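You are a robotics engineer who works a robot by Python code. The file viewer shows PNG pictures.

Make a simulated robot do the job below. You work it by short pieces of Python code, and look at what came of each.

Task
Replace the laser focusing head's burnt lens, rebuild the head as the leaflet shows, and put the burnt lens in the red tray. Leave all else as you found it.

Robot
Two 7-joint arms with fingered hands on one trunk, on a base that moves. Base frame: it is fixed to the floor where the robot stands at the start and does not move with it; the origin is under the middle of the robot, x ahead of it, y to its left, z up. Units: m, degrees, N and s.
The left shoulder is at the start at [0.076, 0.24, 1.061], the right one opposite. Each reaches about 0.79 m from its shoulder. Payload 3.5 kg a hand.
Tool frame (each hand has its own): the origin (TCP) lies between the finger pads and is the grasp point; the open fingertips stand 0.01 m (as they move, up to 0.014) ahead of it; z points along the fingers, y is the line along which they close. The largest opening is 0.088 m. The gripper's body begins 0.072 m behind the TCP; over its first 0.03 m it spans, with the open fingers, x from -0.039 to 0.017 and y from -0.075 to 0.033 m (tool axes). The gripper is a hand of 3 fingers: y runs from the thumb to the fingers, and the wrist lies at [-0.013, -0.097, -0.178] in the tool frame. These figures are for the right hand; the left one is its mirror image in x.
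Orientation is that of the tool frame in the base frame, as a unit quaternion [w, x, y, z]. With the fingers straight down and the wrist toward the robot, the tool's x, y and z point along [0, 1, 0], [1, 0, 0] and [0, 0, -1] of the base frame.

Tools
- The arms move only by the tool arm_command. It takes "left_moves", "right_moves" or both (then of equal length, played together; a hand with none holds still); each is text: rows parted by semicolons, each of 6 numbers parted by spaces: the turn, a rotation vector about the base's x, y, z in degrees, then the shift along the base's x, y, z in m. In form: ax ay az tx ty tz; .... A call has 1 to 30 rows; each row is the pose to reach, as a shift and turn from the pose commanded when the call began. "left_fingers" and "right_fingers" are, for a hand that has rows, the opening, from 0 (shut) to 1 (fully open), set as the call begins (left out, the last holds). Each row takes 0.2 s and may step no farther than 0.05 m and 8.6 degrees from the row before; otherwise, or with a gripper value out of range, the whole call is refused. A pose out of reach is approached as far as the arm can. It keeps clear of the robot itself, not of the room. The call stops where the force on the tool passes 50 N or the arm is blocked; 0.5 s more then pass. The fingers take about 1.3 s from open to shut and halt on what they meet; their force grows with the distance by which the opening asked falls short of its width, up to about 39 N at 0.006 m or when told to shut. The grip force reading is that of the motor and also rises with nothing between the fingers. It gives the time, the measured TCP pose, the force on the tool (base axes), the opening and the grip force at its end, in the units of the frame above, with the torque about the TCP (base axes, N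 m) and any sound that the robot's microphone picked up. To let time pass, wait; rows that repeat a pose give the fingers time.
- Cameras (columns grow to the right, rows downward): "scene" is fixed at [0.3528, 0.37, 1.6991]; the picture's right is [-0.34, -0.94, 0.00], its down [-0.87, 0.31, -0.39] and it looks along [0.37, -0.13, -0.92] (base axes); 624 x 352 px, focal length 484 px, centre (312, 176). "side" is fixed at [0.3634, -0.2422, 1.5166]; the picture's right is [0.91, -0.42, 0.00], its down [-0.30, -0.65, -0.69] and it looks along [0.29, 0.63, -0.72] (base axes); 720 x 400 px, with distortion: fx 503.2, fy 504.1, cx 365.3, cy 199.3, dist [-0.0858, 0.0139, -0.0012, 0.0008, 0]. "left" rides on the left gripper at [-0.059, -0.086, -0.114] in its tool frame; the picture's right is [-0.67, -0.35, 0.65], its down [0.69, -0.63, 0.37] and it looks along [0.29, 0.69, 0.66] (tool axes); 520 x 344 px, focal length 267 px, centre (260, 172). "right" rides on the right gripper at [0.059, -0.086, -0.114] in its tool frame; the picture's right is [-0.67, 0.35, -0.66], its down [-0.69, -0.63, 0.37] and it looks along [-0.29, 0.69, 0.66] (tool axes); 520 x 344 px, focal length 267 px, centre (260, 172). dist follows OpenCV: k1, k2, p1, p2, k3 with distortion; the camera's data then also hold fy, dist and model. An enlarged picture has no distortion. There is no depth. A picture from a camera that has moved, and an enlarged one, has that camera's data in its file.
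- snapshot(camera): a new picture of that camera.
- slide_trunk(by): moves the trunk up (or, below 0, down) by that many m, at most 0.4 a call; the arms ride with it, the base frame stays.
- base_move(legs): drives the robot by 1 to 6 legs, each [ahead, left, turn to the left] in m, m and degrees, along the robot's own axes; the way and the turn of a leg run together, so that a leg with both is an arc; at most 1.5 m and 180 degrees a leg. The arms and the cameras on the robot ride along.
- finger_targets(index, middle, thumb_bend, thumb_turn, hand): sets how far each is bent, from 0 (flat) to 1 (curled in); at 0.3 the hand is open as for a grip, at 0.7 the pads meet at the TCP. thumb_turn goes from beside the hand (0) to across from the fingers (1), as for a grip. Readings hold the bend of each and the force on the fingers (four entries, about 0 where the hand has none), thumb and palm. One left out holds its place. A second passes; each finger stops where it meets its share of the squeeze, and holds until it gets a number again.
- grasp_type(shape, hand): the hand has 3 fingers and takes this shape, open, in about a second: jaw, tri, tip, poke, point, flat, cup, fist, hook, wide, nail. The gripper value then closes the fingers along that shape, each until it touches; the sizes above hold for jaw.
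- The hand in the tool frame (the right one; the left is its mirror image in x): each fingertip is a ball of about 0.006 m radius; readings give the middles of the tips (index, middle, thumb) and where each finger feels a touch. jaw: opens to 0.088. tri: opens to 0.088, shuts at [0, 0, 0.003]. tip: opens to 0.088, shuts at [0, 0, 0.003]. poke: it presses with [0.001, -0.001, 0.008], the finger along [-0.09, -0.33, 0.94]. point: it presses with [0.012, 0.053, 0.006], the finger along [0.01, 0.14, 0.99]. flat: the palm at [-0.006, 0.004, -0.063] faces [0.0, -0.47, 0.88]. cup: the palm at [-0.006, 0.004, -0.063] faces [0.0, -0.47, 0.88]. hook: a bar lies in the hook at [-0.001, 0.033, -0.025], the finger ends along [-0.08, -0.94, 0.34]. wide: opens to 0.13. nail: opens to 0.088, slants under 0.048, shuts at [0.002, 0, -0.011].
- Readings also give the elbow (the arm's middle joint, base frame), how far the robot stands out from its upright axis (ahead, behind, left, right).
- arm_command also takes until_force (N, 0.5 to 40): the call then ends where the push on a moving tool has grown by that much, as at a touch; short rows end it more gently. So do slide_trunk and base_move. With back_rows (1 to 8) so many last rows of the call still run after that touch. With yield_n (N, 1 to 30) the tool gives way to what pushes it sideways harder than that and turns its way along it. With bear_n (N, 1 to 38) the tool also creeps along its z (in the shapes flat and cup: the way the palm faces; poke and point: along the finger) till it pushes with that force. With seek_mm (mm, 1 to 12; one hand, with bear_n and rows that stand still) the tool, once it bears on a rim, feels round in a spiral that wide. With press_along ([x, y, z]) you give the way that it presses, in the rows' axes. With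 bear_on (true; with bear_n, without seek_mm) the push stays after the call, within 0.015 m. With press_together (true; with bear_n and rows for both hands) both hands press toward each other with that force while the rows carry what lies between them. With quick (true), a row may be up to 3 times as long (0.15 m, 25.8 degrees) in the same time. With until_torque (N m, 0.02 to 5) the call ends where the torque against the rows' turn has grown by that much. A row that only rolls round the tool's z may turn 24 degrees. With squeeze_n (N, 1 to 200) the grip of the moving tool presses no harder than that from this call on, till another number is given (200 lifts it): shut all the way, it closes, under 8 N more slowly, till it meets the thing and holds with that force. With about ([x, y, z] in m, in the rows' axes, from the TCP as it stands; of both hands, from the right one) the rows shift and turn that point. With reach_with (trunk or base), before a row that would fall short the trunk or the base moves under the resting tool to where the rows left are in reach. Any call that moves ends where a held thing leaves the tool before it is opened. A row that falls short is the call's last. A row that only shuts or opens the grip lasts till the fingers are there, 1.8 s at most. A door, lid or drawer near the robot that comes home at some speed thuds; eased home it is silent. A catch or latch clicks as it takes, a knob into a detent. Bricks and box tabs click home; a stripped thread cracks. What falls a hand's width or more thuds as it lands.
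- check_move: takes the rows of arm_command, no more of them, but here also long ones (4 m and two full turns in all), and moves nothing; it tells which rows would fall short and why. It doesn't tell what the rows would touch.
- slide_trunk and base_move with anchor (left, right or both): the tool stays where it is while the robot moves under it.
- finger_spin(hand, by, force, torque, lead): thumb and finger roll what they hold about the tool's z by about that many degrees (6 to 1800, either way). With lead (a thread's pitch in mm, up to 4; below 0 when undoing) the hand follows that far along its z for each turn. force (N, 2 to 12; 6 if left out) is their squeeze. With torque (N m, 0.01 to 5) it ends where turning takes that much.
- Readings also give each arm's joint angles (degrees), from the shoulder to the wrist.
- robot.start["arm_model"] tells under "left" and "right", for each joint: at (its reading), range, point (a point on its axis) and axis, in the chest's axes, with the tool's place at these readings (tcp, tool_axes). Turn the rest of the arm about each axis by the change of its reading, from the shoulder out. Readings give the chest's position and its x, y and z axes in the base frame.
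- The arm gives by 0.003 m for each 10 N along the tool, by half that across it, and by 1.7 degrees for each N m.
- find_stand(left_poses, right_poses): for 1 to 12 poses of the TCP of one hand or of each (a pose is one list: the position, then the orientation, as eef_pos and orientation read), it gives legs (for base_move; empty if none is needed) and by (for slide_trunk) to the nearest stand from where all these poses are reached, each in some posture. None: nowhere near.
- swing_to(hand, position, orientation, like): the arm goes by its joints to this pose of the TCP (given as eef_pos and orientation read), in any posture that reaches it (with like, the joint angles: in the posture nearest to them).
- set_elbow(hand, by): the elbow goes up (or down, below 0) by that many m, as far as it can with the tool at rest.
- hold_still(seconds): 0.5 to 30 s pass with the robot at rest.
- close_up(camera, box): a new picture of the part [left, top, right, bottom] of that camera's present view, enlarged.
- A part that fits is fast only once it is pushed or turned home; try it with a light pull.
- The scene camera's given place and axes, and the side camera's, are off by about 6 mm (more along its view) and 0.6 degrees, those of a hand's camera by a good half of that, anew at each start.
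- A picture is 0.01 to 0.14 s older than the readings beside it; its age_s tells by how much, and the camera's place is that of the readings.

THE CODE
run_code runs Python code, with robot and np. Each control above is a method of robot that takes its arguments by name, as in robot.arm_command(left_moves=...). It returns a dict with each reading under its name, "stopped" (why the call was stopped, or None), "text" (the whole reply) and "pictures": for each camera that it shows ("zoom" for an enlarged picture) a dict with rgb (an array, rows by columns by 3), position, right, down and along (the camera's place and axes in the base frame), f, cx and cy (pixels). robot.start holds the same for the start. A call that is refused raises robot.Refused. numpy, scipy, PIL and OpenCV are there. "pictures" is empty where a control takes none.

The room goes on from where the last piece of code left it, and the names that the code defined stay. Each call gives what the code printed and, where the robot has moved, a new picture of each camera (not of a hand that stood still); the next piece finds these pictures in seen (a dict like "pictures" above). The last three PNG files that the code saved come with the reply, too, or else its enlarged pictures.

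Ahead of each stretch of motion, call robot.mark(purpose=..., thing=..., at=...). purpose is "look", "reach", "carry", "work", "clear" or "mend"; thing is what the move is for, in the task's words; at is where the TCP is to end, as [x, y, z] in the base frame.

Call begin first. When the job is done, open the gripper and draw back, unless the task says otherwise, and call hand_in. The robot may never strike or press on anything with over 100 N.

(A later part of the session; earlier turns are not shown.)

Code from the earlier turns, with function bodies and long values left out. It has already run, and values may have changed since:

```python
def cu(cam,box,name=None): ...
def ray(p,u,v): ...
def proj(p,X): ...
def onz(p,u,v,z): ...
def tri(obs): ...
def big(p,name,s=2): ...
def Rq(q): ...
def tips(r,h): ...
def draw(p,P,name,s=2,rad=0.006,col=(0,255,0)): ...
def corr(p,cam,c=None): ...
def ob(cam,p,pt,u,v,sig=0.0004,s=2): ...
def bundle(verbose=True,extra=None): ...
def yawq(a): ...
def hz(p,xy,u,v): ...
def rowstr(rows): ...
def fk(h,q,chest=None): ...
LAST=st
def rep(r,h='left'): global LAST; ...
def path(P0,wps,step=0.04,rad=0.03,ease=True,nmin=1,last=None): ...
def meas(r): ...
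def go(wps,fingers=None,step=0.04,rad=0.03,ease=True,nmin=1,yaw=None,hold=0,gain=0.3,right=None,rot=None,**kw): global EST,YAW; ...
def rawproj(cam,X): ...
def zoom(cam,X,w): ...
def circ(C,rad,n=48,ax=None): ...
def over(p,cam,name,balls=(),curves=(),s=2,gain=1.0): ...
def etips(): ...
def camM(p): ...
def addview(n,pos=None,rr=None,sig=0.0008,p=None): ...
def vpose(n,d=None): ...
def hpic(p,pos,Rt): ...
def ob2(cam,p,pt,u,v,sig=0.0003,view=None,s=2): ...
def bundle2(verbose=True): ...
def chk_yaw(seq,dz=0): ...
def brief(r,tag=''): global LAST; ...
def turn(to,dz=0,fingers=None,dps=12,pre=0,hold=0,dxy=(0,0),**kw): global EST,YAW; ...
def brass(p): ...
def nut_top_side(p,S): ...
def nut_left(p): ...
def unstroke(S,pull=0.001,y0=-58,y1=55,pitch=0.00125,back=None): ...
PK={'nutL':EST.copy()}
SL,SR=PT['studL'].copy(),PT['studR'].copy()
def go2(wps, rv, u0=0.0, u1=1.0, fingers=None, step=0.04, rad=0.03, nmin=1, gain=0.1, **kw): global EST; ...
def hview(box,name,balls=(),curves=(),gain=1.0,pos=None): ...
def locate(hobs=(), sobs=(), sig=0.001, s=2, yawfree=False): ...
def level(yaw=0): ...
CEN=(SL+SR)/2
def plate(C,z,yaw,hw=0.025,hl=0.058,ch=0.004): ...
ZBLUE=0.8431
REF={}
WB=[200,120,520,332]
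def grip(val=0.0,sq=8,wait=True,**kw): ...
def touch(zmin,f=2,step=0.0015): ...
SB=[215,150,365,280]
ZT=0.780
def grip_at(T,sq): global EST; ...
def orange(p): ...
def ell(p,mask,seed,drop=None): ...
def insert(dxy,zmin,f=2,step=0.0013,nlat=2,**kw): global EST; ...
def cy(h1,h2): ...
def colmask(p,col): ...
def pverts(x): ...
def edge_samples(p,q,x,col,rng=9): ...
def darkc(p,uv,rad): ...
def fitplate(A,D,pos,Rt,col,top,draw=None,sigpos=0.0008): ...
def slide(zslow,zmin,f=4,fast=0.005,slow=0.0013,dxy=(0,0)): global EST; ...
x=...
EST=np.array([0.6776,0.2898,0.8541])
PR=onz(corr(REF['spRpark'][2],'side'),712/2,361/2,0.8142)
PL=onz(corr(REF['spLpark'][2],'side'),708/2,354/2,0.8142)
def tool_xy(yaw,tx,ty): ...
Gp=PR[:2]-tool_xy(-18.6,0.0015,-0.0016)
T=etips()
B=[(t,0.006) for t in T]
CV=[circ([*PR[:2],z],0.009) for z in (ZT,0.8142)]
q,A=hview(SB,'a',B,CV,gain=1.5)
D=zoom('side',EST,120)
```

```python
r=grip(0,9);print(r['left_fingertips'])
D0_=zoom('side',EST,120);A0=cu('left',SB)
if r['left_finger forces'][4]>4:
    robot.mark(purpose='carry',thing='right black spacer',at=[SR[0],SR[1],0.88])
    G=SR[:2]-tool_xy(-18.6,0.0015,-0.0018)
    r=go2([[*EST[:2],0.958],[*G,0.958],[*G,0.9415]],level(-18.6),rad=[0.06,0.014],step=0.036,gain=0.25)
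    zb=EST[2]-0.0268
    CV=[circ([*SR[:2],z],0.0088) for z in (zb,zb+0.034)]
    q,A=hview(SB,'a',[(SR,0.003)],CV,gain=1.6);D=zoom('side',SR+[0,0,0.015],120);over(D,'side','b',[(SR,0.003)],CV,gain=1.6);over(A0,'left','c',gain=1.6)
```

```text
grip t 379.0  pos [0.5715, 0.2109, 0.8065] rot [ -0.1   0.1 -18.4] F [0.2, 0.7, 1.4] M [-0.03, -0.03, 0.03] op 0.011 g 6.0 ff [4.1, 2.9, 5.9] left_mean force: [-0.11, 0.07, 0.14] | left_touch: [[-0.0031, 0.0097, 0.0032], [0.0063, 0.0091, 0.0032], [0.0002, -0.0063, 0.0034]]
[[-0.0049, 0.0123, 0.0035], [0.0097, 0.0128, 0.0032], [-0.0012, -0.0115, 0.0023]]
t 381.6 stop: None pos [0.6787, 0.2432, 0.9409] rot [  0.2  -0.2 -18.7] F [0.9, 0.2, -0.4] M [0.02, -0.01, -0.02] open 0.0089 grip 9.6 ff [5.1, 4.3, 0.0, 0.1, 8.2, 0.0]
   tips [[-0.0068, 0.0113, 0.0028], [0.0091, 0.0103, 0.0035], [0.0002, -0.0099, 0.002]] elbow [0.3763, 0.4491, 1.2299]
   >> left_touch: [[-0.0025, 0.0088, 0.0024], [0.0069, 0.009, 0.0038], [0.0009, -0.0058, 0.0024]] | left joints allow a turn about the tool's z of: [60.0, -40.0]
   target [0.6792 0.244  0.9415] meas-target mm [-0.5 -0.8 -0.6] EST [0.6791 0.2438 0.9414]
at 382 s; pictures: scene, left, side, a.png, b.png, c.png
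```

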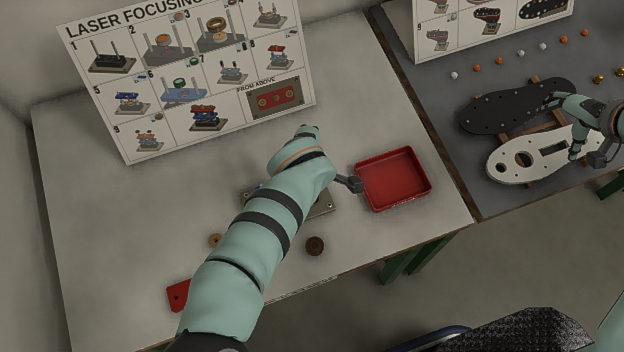

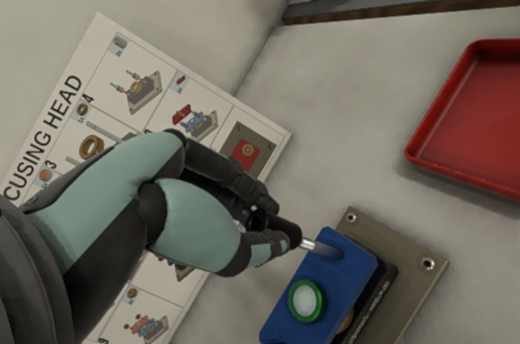

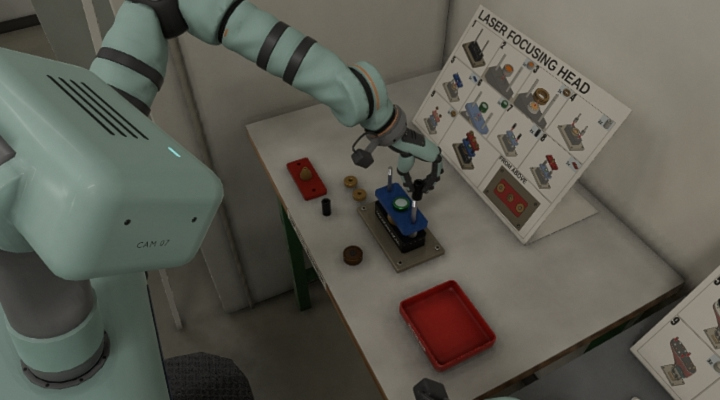

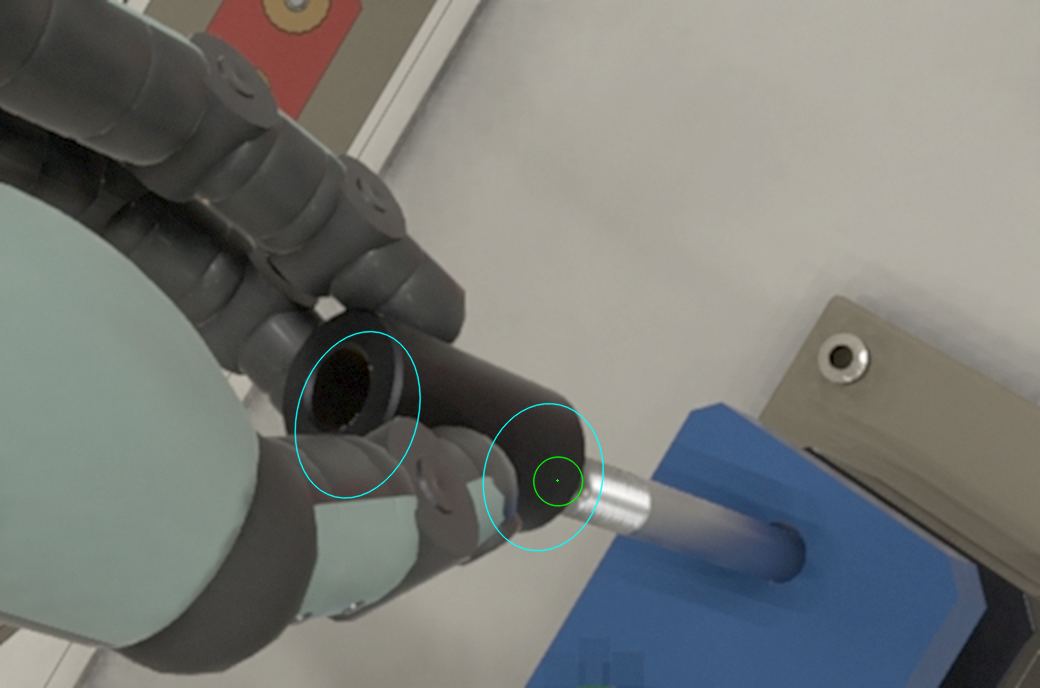

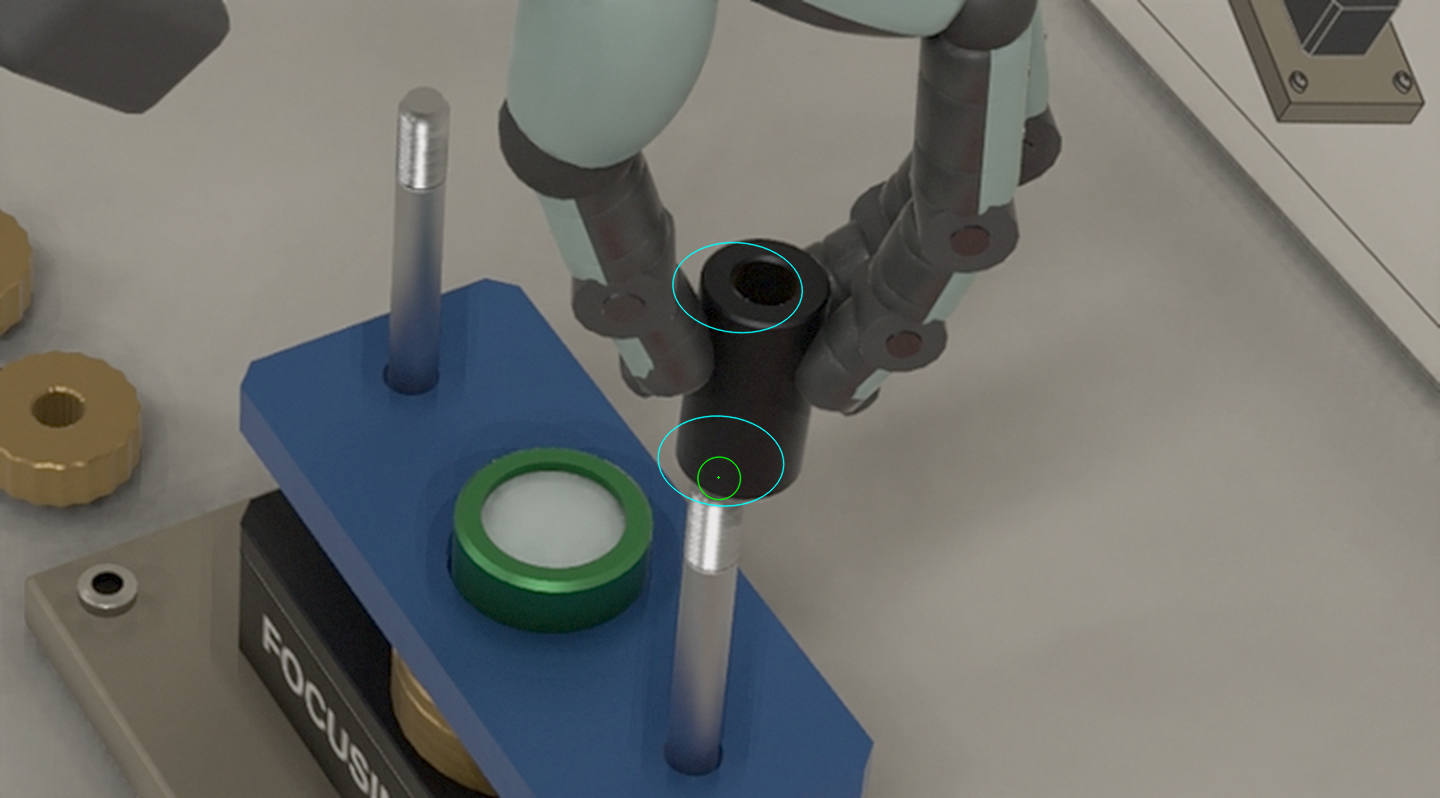

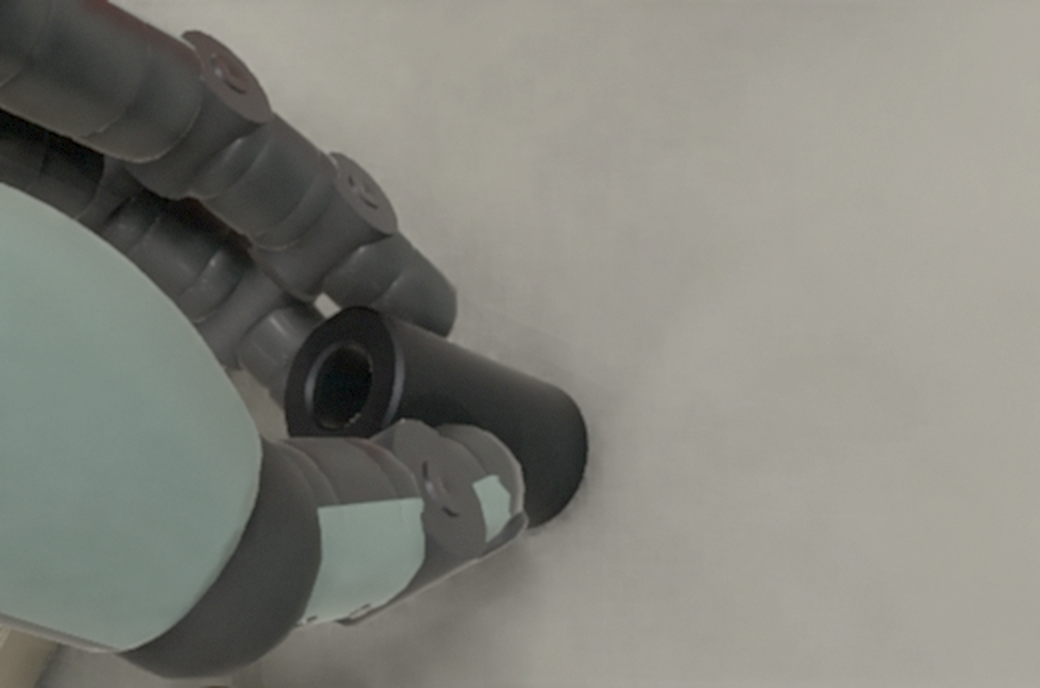

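```python
Dq=corr(D,'side')
zt=EST[2]-0.0268+0.0342; zb=EST[2]-0.0268
for nm,(u,v),(ui,vi),z in (('top',(765,285),(737,287),zt),('bot',(740,454),(721,461),zb)):
    print(nm,'side',(onz(Dq,u/2,v/2,z)-onz(Dq,ui/2,vi/2,z))*1000)
for nm,(u,v),(ui,vi),z in (('top',(343,388),(357,414),zt),('bot',(526,458),(543,477),zb)):
    print(nm,'hand',(onz(q,u/2,v/2,z)-onz(q,ui/2,vi/2,z))*1000)
print('tri top',tri([(Dq,765/2,285/2),(q,343/2,388/2)]),'ideal',tri([(Dq,737/2,287/2),(q,357/2,414/2)]))
print('tri bot',tri([(Dq,740/2,454/2),(q,526/2,458/2)]),'ideal',tri([(Dq,721/2,461/2),(q,543/2,477/2)]))
big(D,'a');big(A,'b')
```

```text
top side [ 3.639 -1.288  0.   ]
bot side [3.0776 0.0605 0.    ]
top hand [ 3.6995 -0.9695  0.    ]
bot hand [ 3.5769 -0.3757  0.    ]
tri top (array([0.6818, 0.2451, 0.9482]), [0.0, 0.0]) ideal (array([0.6778, 0.246 , 0.9485]), [0.0001, 0.0001])
tri bot (array([0.6807, 0.2454, 0.9153]), [0.0, 0.0]) ideal (array([0.678 , 0.2461, 0.9143]), [0.0001, 0.0001])
at 382 s; pictures: a.png, b.png
```

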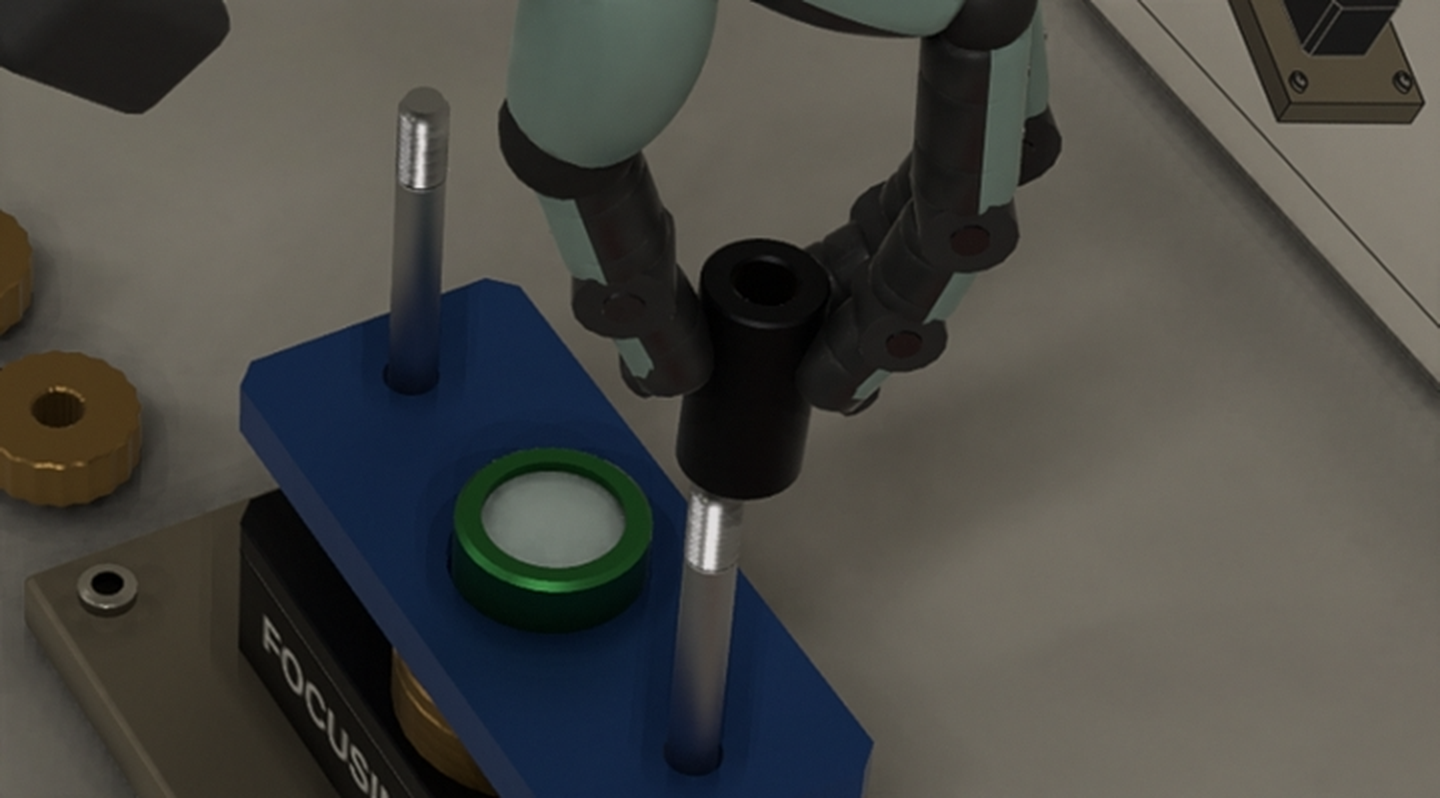

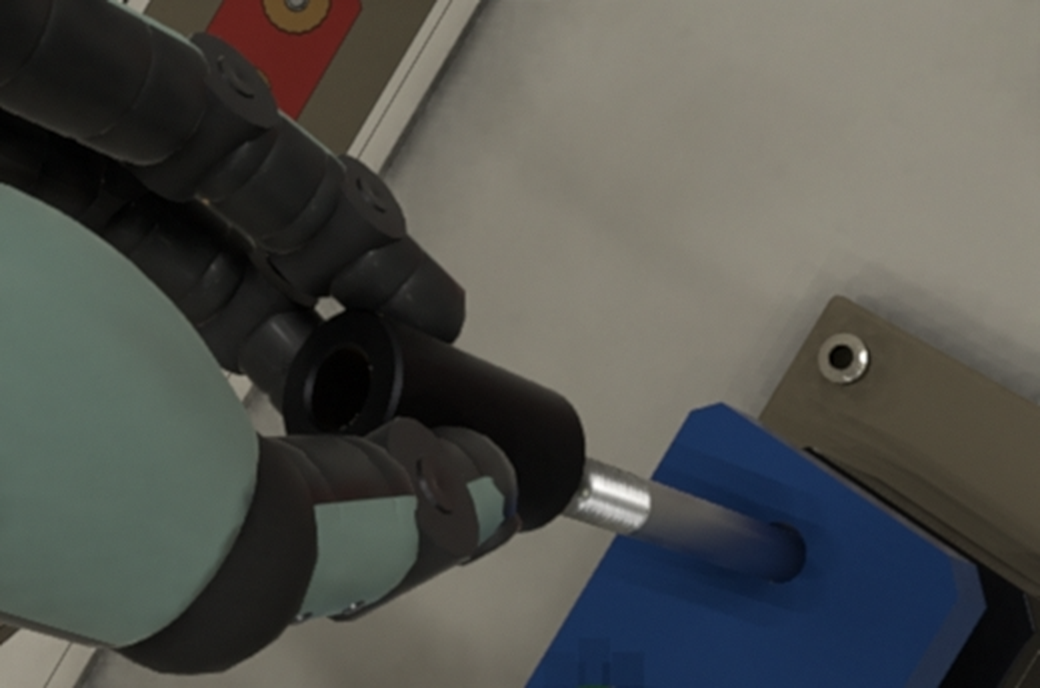

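```python
robot.mark(purpose='carry',thing='right black spacer',at=[0.676,0.2444,0.880])
r=insert((-0.003,0.0005),0.929,f=3,step=0.0013,nlat=2)
D=zoom('side',SR,130);big(D,'a')
```

```text
t 384.1 stop: None pos [0.6759, 0.2446, 0.929] rot [  0.   -0.2 -18.4] F [-0.1, -0.4, -1.2] M [-0.01, -0.02, 0.02] open 0.0098 grip 9.1 ff [6.2, 3.9, 0.0, 0.1, 8.2, 0.0]
   tips [[-0.0048, 0.0115, 0.0021], [0.0105, 0.0112, 0.0032], [0.0004, -0.0108, 0.0021]] elbow [0.3783, 0.4498, 1.2252]
   >> left_touch: [[-0.0025, 0.0085, 0.0024], [0.0077, 0.0087, 0.0023], [-0.0006, -0.0064, 0.0028]] | left joints allow a turn about the tool's z of: [60.0, -40.0]
   EST [0.6761 0.2443 0.929 ]
at 384 s; pictures: scene, left, side, a.png
```

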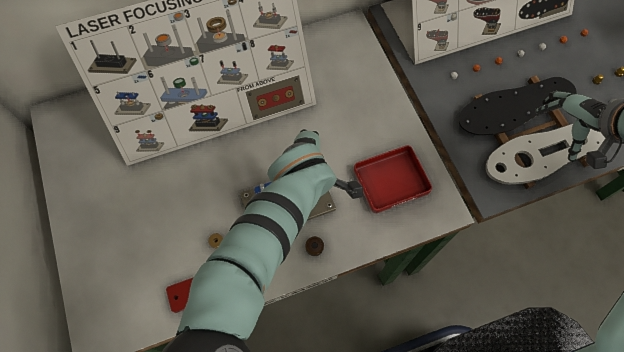

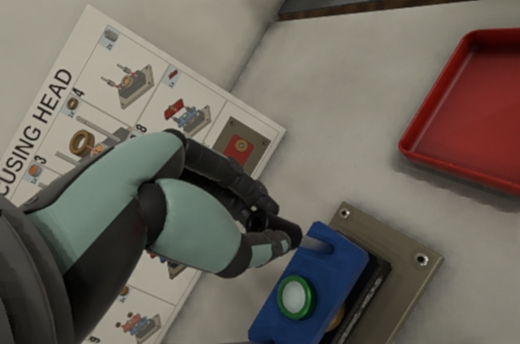

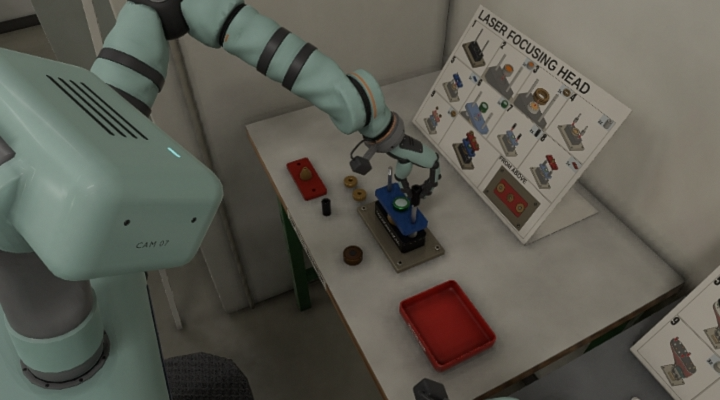

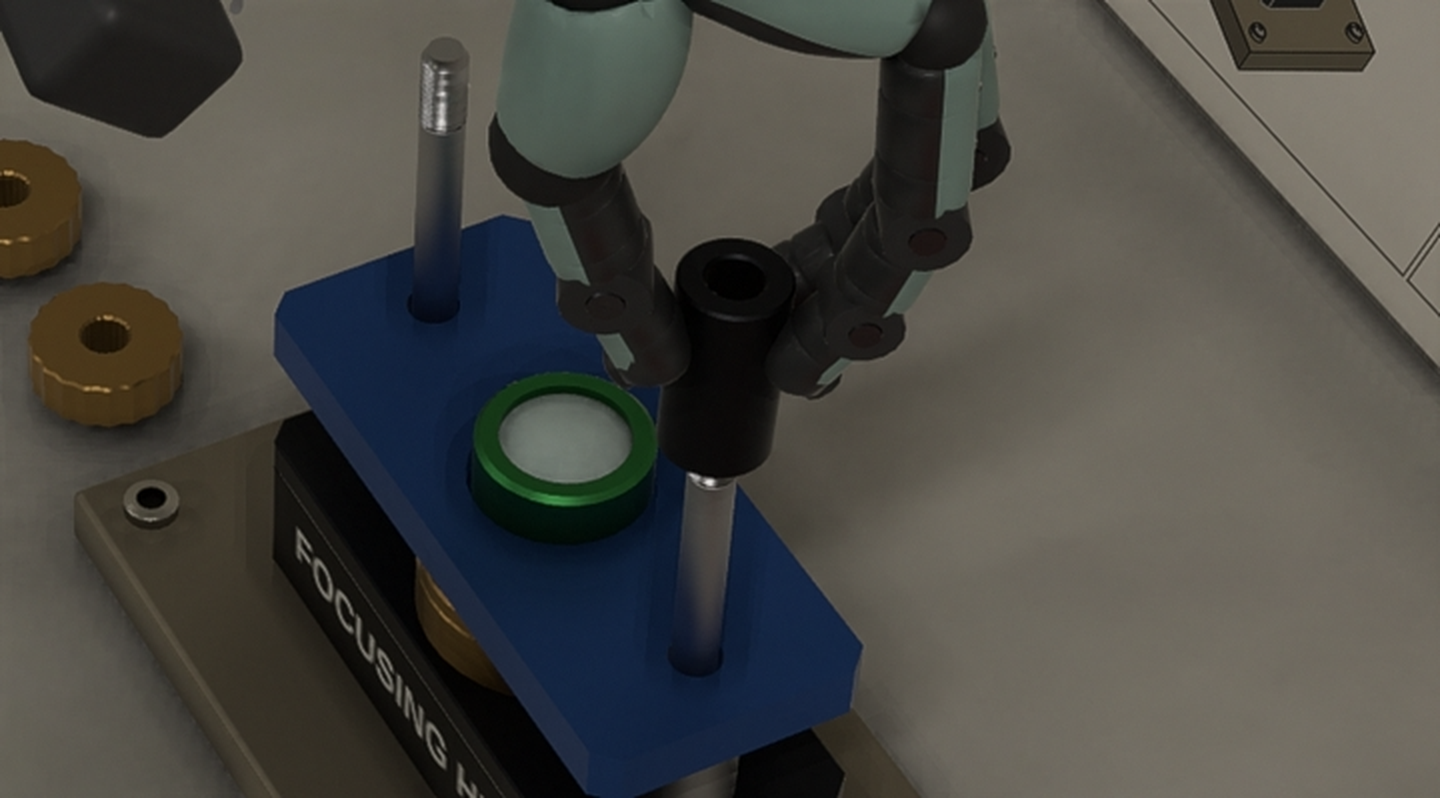

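```python
r=slide(0.886,0.875,f=4)
D=zoom('side',SR-[0,0,0.02],130);big(D,'a')
```

```text
t 388.0 stop: stopped in row 17 (left hand): the force on the tool changed by as much as was asked; the commanded pose now lies on the row's line, as far along as the tool got pos [0.6759, 0.2453, 0.8801] rot [  0.   -0.2 -18.4] F [-1.6, -0.5, 1.0] M [-0.01, -0.01, 0.0] open 0.01 grip 9.0 ff [6.3, 4.5, 0.0, 0.1, 8.3, 0.0]
   tips [[-0.0048, 0.0115, 0.0021], [0.0093, 0.0109, 0.0028], [-0.0011, -0.011, 0.0032]] elbow [0.3952, 0.4439, 1.2133]
   >> left_touch: [[-0.0029, 0.0077, 0.0026], [0.006, 0.0088, 0.003], [0.0005, -0.0075, 0.0025]] | left joints allow a turn about the tool's z of: [0.0, -30.0] | stopped in row 17 (left hand): the force on the tool changed by as much as was asked; the commanded pose now lies on the row's line, as far along as the tool got
   EST [0.6761 0.2443 0.8801]
at 388 s; pictures: scene, left, side, a.png
```

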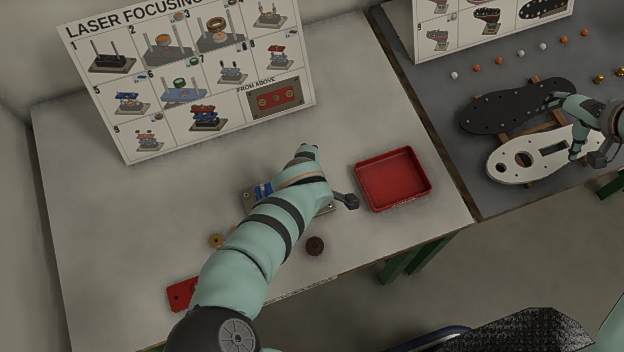

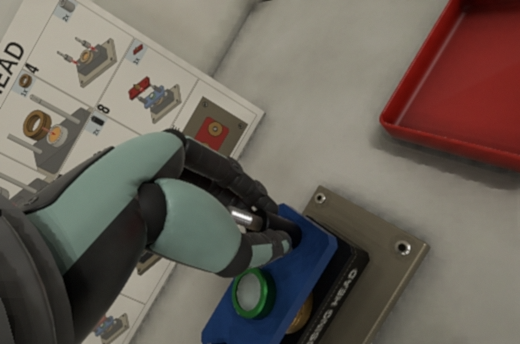

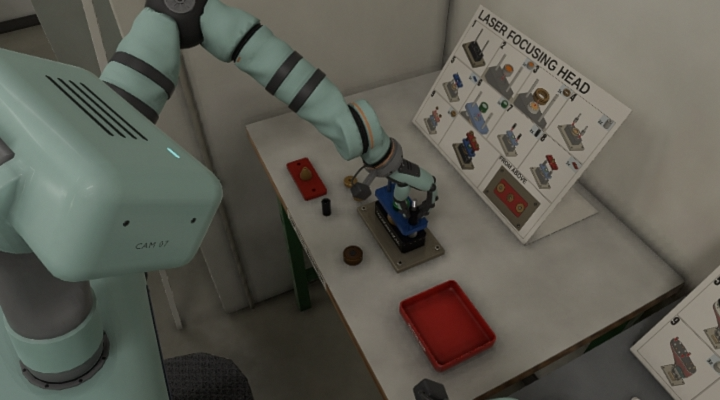

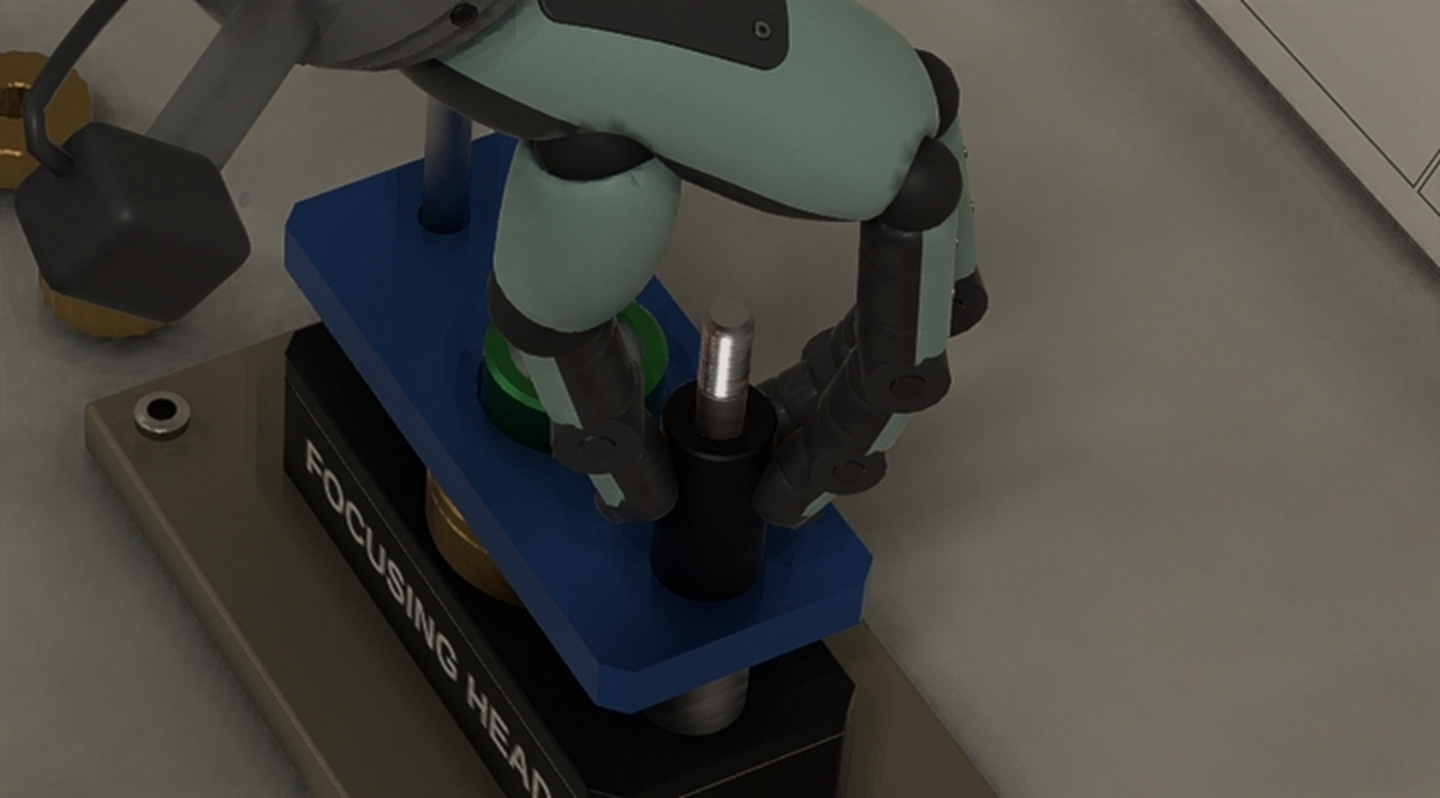

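```python
robot.mark(purpose='clear',thing='right black spacer',at=[0.6761,0.2443,0.94])
r=grip(0.32,9)
T=np.array([*(np.array(PL[:2])-tool_xy(0,0.0012,0.0)),0.832])
print(T)
robot.mark(purpose='reach',thing='left black spacer',at=[T[0],T[1],0.8065])
r=go2([[0.6765,0.2445,0.95],[T[0],T[1]-0.02,0.93],T],level(0),u0=0.2,u1=0.85,step=0.035,rad=0.025);YAW=0
q,A=hview(SB,'a',curves=[circ([PL[0],PL[1],0.8142],0.009),circ([PL[0],PL[1],0.78],0.009)],gain=1.4)
D=zoom('side',[PL[0],PL[1],0.81],120);over(D,'side','b',etips(),curves=[circ([PL[0],PL[1],0.8142],0.009)],gain=1.4)
```

```text
grip t 389.4  pos [0.6761, 0.2456, 0.8796] rot [  0.   -0.2 -18.4] F [-0.3, 0.9, 0.5] M [0.01, 0.0, 0.01] op 0.0283 g 0.1 ff [0.0, 0.1, 0.0] left_mean force: [-0.06, -0.12, 0.51]
[0.5699 0.3926 0.832 ]
t 392.6 stop: None pos [0.5703, 0.3922, 0.8307] rot [ 0.1 -0.2 -0.2] F [-0.5, -0.4, 0.4] M [0.01, 0.02, 0.02] open 0.0284 grip 0.1 ff [0.0, 0.2, 0.0, 0.0, 0.1, 0.0]
   tips [[-0.0047, 0.0196, 0.0028], [0.0098, 0.0199, 0.0039], [-0.0001, -0.0211, 0.0033]] elbow [0.2729, 0.5479, 1.1627]
   >> left joints allow a turn about the tool's z of: [10.0, -80.0]
   target [0.5699 0.3926 0.832 ] meas-target mm [ 0.4 -0.4 -1.3] EST [0.5699 0.3925 0.8319]
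Traceback (most recent call last):
  File "code74", line 8, in <module>
    D=zoom('side',[PL[0],PL[1],0.81],120);over(D,'side','b',etips(),curves=[circ([PL[0],PL[1],0.8142],0.009)],gain=1.4)
                                          ~~~~^^^^^^^^^^^^^^^^^^^^^^^^^^^^^^^^^^^^^^^^^^^^^^^^^^^^^^^^^^^^^^^^^^^^^^^^^
  File "code18", line 16, in over
    for X,rad in balls:
        ^^^^^
ValueError: too many values to unpack (expected 2)
at 393 s; pictures: scene, left, side, a.png
```

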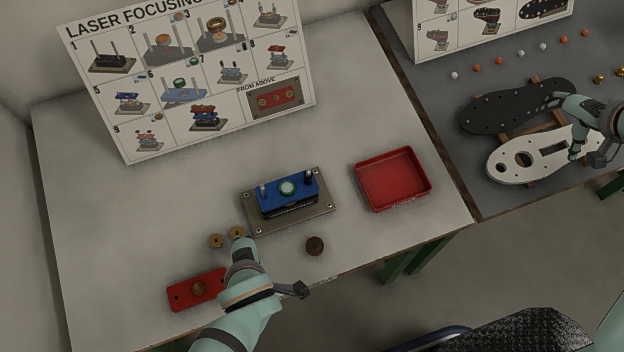

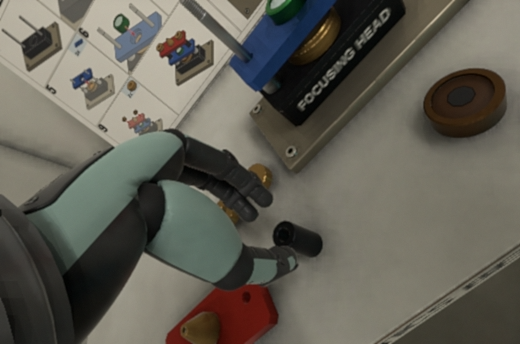

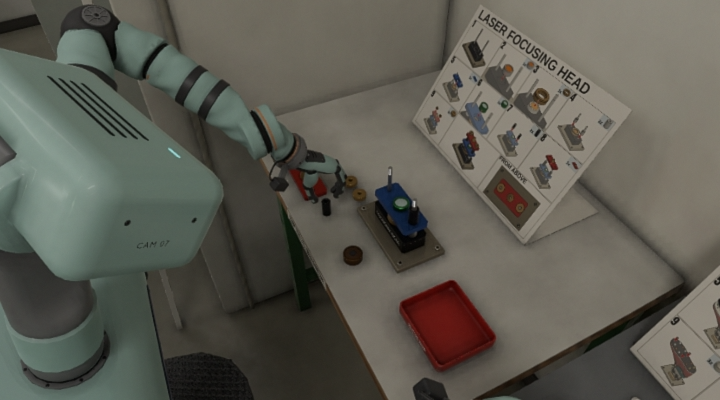

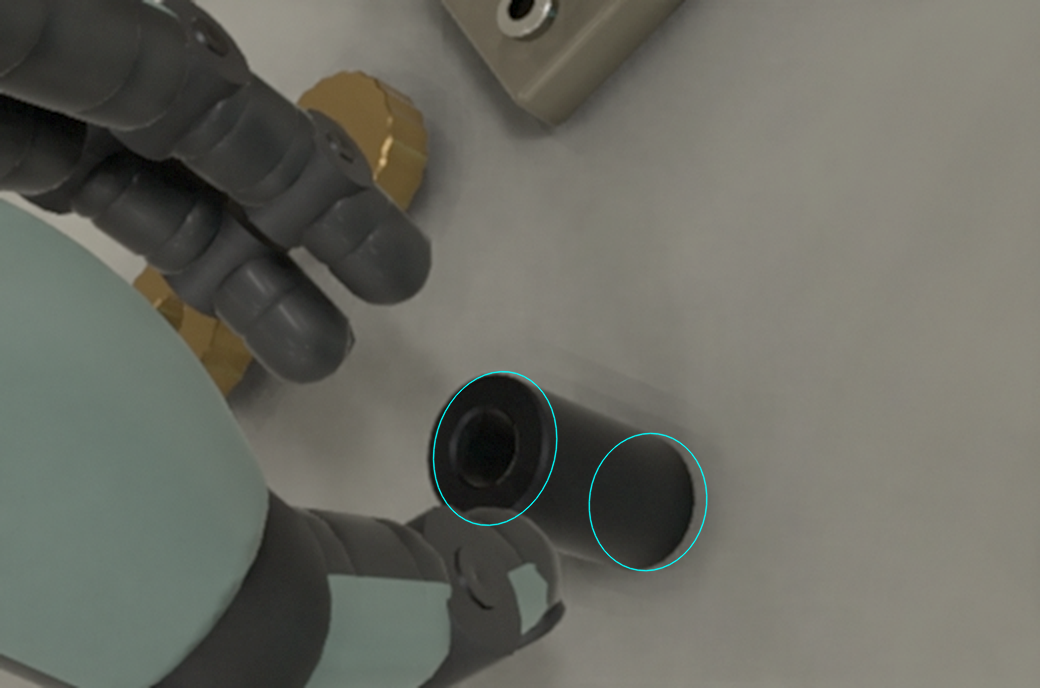

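```python
r=go([[0.5699,0.3927,0.8068]],step=0.012,until_force=6,gain=0.1)
r=grip(0,9)
D=zoom('side',[PL[0],PL[1],0.81],120);big(D,'b')
q,A=hview(SB,'a',curves=[circ([PL[0],PL[1],0.8142],0.009),circ([PL[0],PL[1],0.78],0.009)],gain=1.4)
print(LAST['left_fingertips'],LAST.get('left_touch'))
```

```text
t 394.0 stop: None pos [0.5696, 0.3921, 0.8071] rot [ 0.1 -0.2 -0.2] F [0.2, -0.4, 0.7] M [-0.01, 0.01, -0.04] open 0.0284 grip 0.1 ff [0.0, 0.0, 0.0, 0.0, 0.0, 0.0]
   tips [[-0.0047, 0.0196, 0.0028], [0.0098, 0.0199, 0.0039], [-0.0001, -0.0211, 0.0033]] elbow [0.2898, 0.5374, 1.1662]
   >> left joints allow a turn about the tool's z of: [10.0, -70.0]
   target [0.5699 0.3927 0.8068] meas-target mm [-0.3 -0.6  0.3] EST [0.5699 0.3926 0.8068]
grip t 395.4  pos [0.5696, 0.3923, 0.8072] rot [ 0.1 -0.2 -0.2] F [-0.4, -0.1, 0.3] M [0.01, -0.01, -0.03] op 0.0108 g 9.4 ff [5.5, 3.4, 7.4] left_mean force: [0.01, 0.11, -0.06] | left_touch: [[-0.0029, 0.0092, 0.0032], [0.0058, 0.0095, 0.0028], [0.0006, -0.0074, 0.002]]
[[-0.0052, 0.0124, 0.0041], [0.0092, 0.011, 0.0027], [-0.0004, -0.0112, 0.002]] [[-0.0029, 0.0092, 0.0032], [0.0058, 0.0095, 0.0028], [0.0006, -0.0074, 0.002]]
at 395 s; pictures: scene, left, side, b.png, a.png
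```

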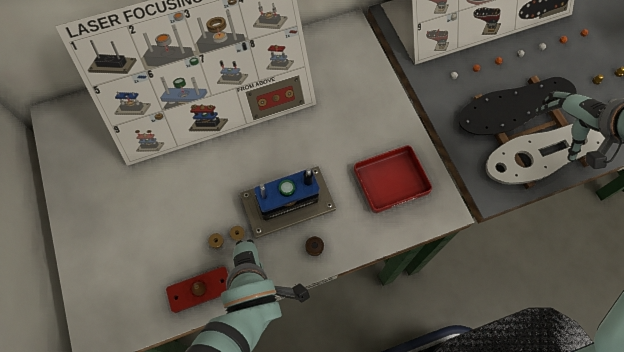

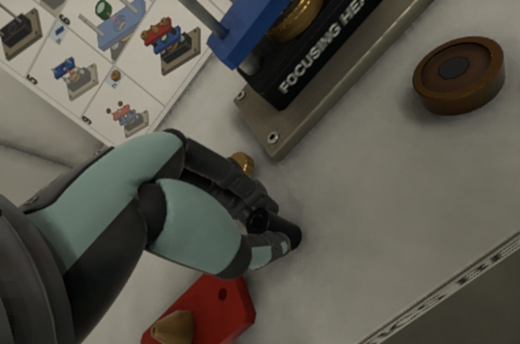

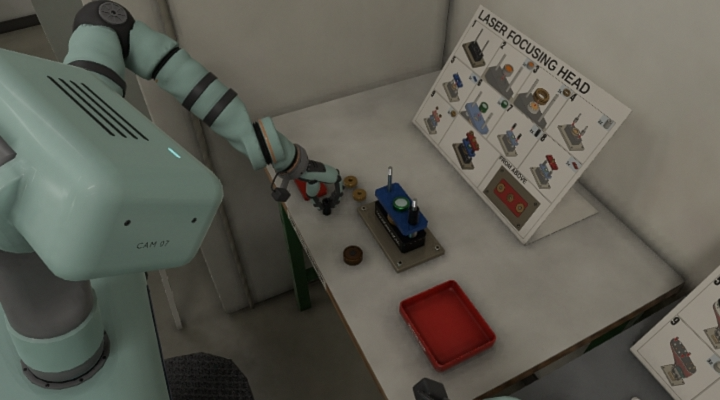

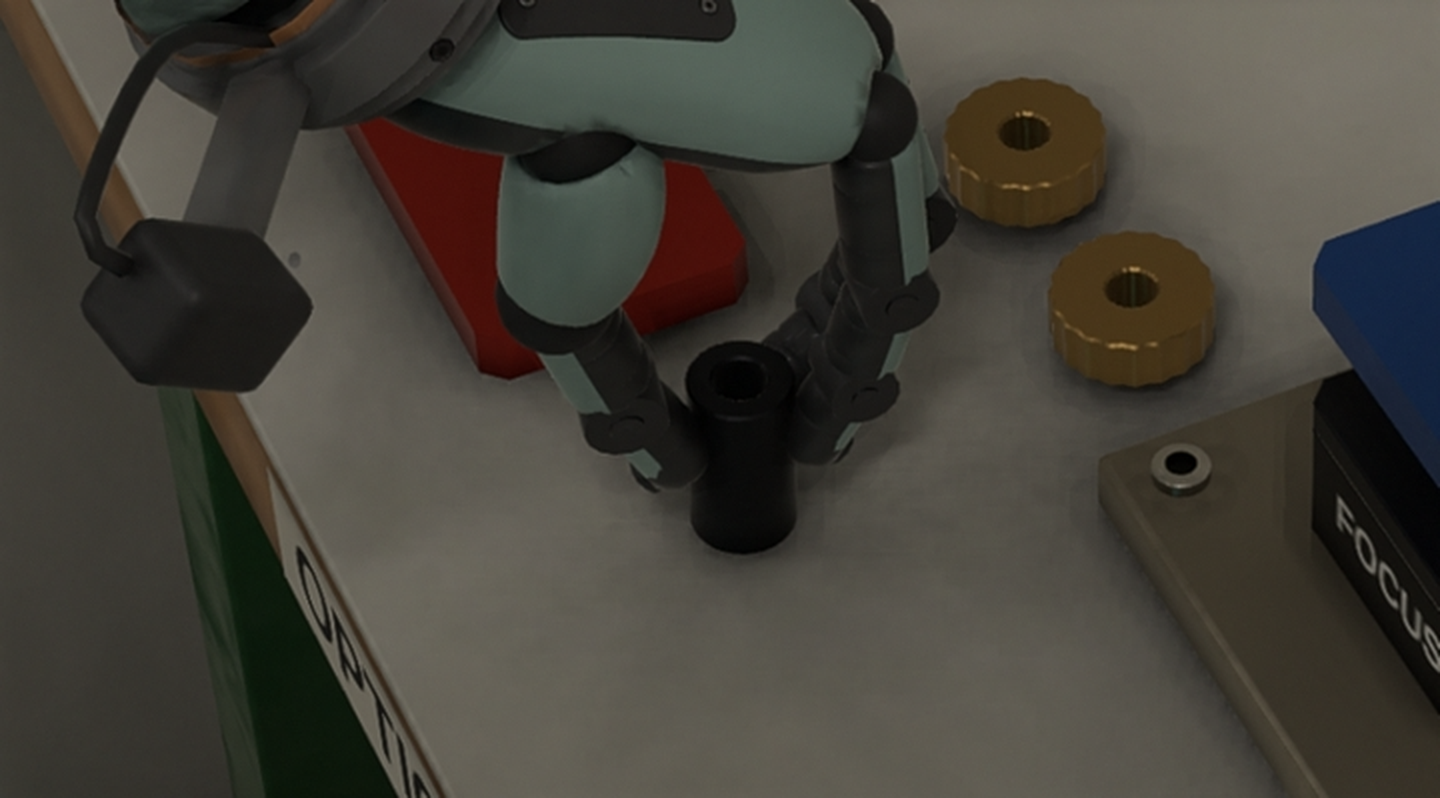

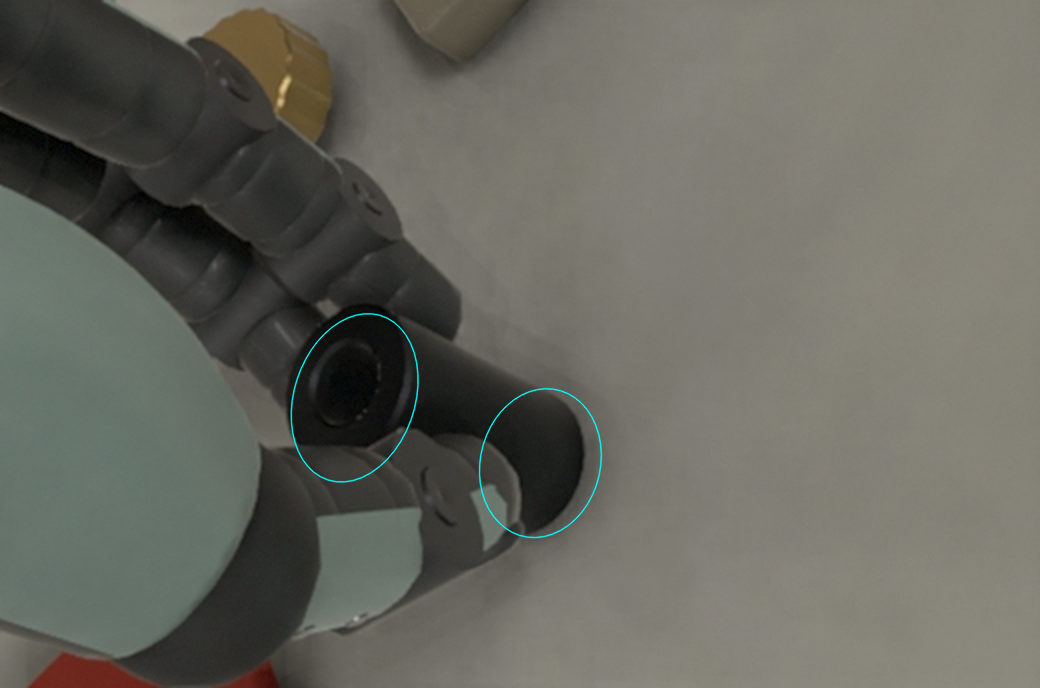

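```python
off=Rq(yawq(-18.6)).inv().apply([0.678-0.6761,0.246-0.2445,0]);print(off)
T=np.array([*(SL[:2]-tool_xy(0,off[0],off[1])),0.9415]);print(T)
robot.mark(purpose='carry',thing='left black spacer',at=[T[0],T[1],0.880])
r=go([[0.5699,0.3926,0.90],[0.625,0.362,0.962],[T[0],T[1],0.962],T],step=0.03,rad=0.02,gain=0.1,rot=level(0))
zb=EST[2]-0.0268
CV=[circ([SL[0],SL[1],zb],0.0085),circ([SL[0],SL[1],zb+0.0342],0.0085),circ(SL,0.004),circ([SL[0],SL[1],0.8985],0.004)]
q,A=hview(SB,'a',curves=CV,gain=1.4)
D=zoom('side',SL+[0,0,0.01],120);Dq=over(D,'side','b',curves=CV,gain=1.4)
```

```text
[0.002  0.0013 0.    ]
[0.6749 0.332  0.9415]
t 398.4 stop: None pos [0.675, 0.3341, 0.9404] rot [0.1 0.2 0.3] F [-0.5, -0.1, 0.1] M [0.0, 0.02, -0.03] open 0.0104 grip 8.7 ff [5.4, 4.0, 0.1, 0.0, 7.3, 0.1]
   tips [[-0.0055, 0.0115, 0.0039], [0.0092, 0.011, 0.0027], [-0.0004, -0.0112, 0.002]] elbow [0.3431, 0.4842, 1.2215]
   >> left_touch: [[-0.0025, 0.0077, 0.0029], [0.0065, 0.0093, 0.0035], [0.001, -0.0072, 0.0015]] | left joints allow a turn about the tool's z of: [60.0, -60.0]
   target [0.6749 0.332  0.9415] meas-target mm [ 0.1  2.1 -1.1] EST [0.6749 0.3322 0.9414]
at 398 s; pictures: scene, left, side, a.png, b.png
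```

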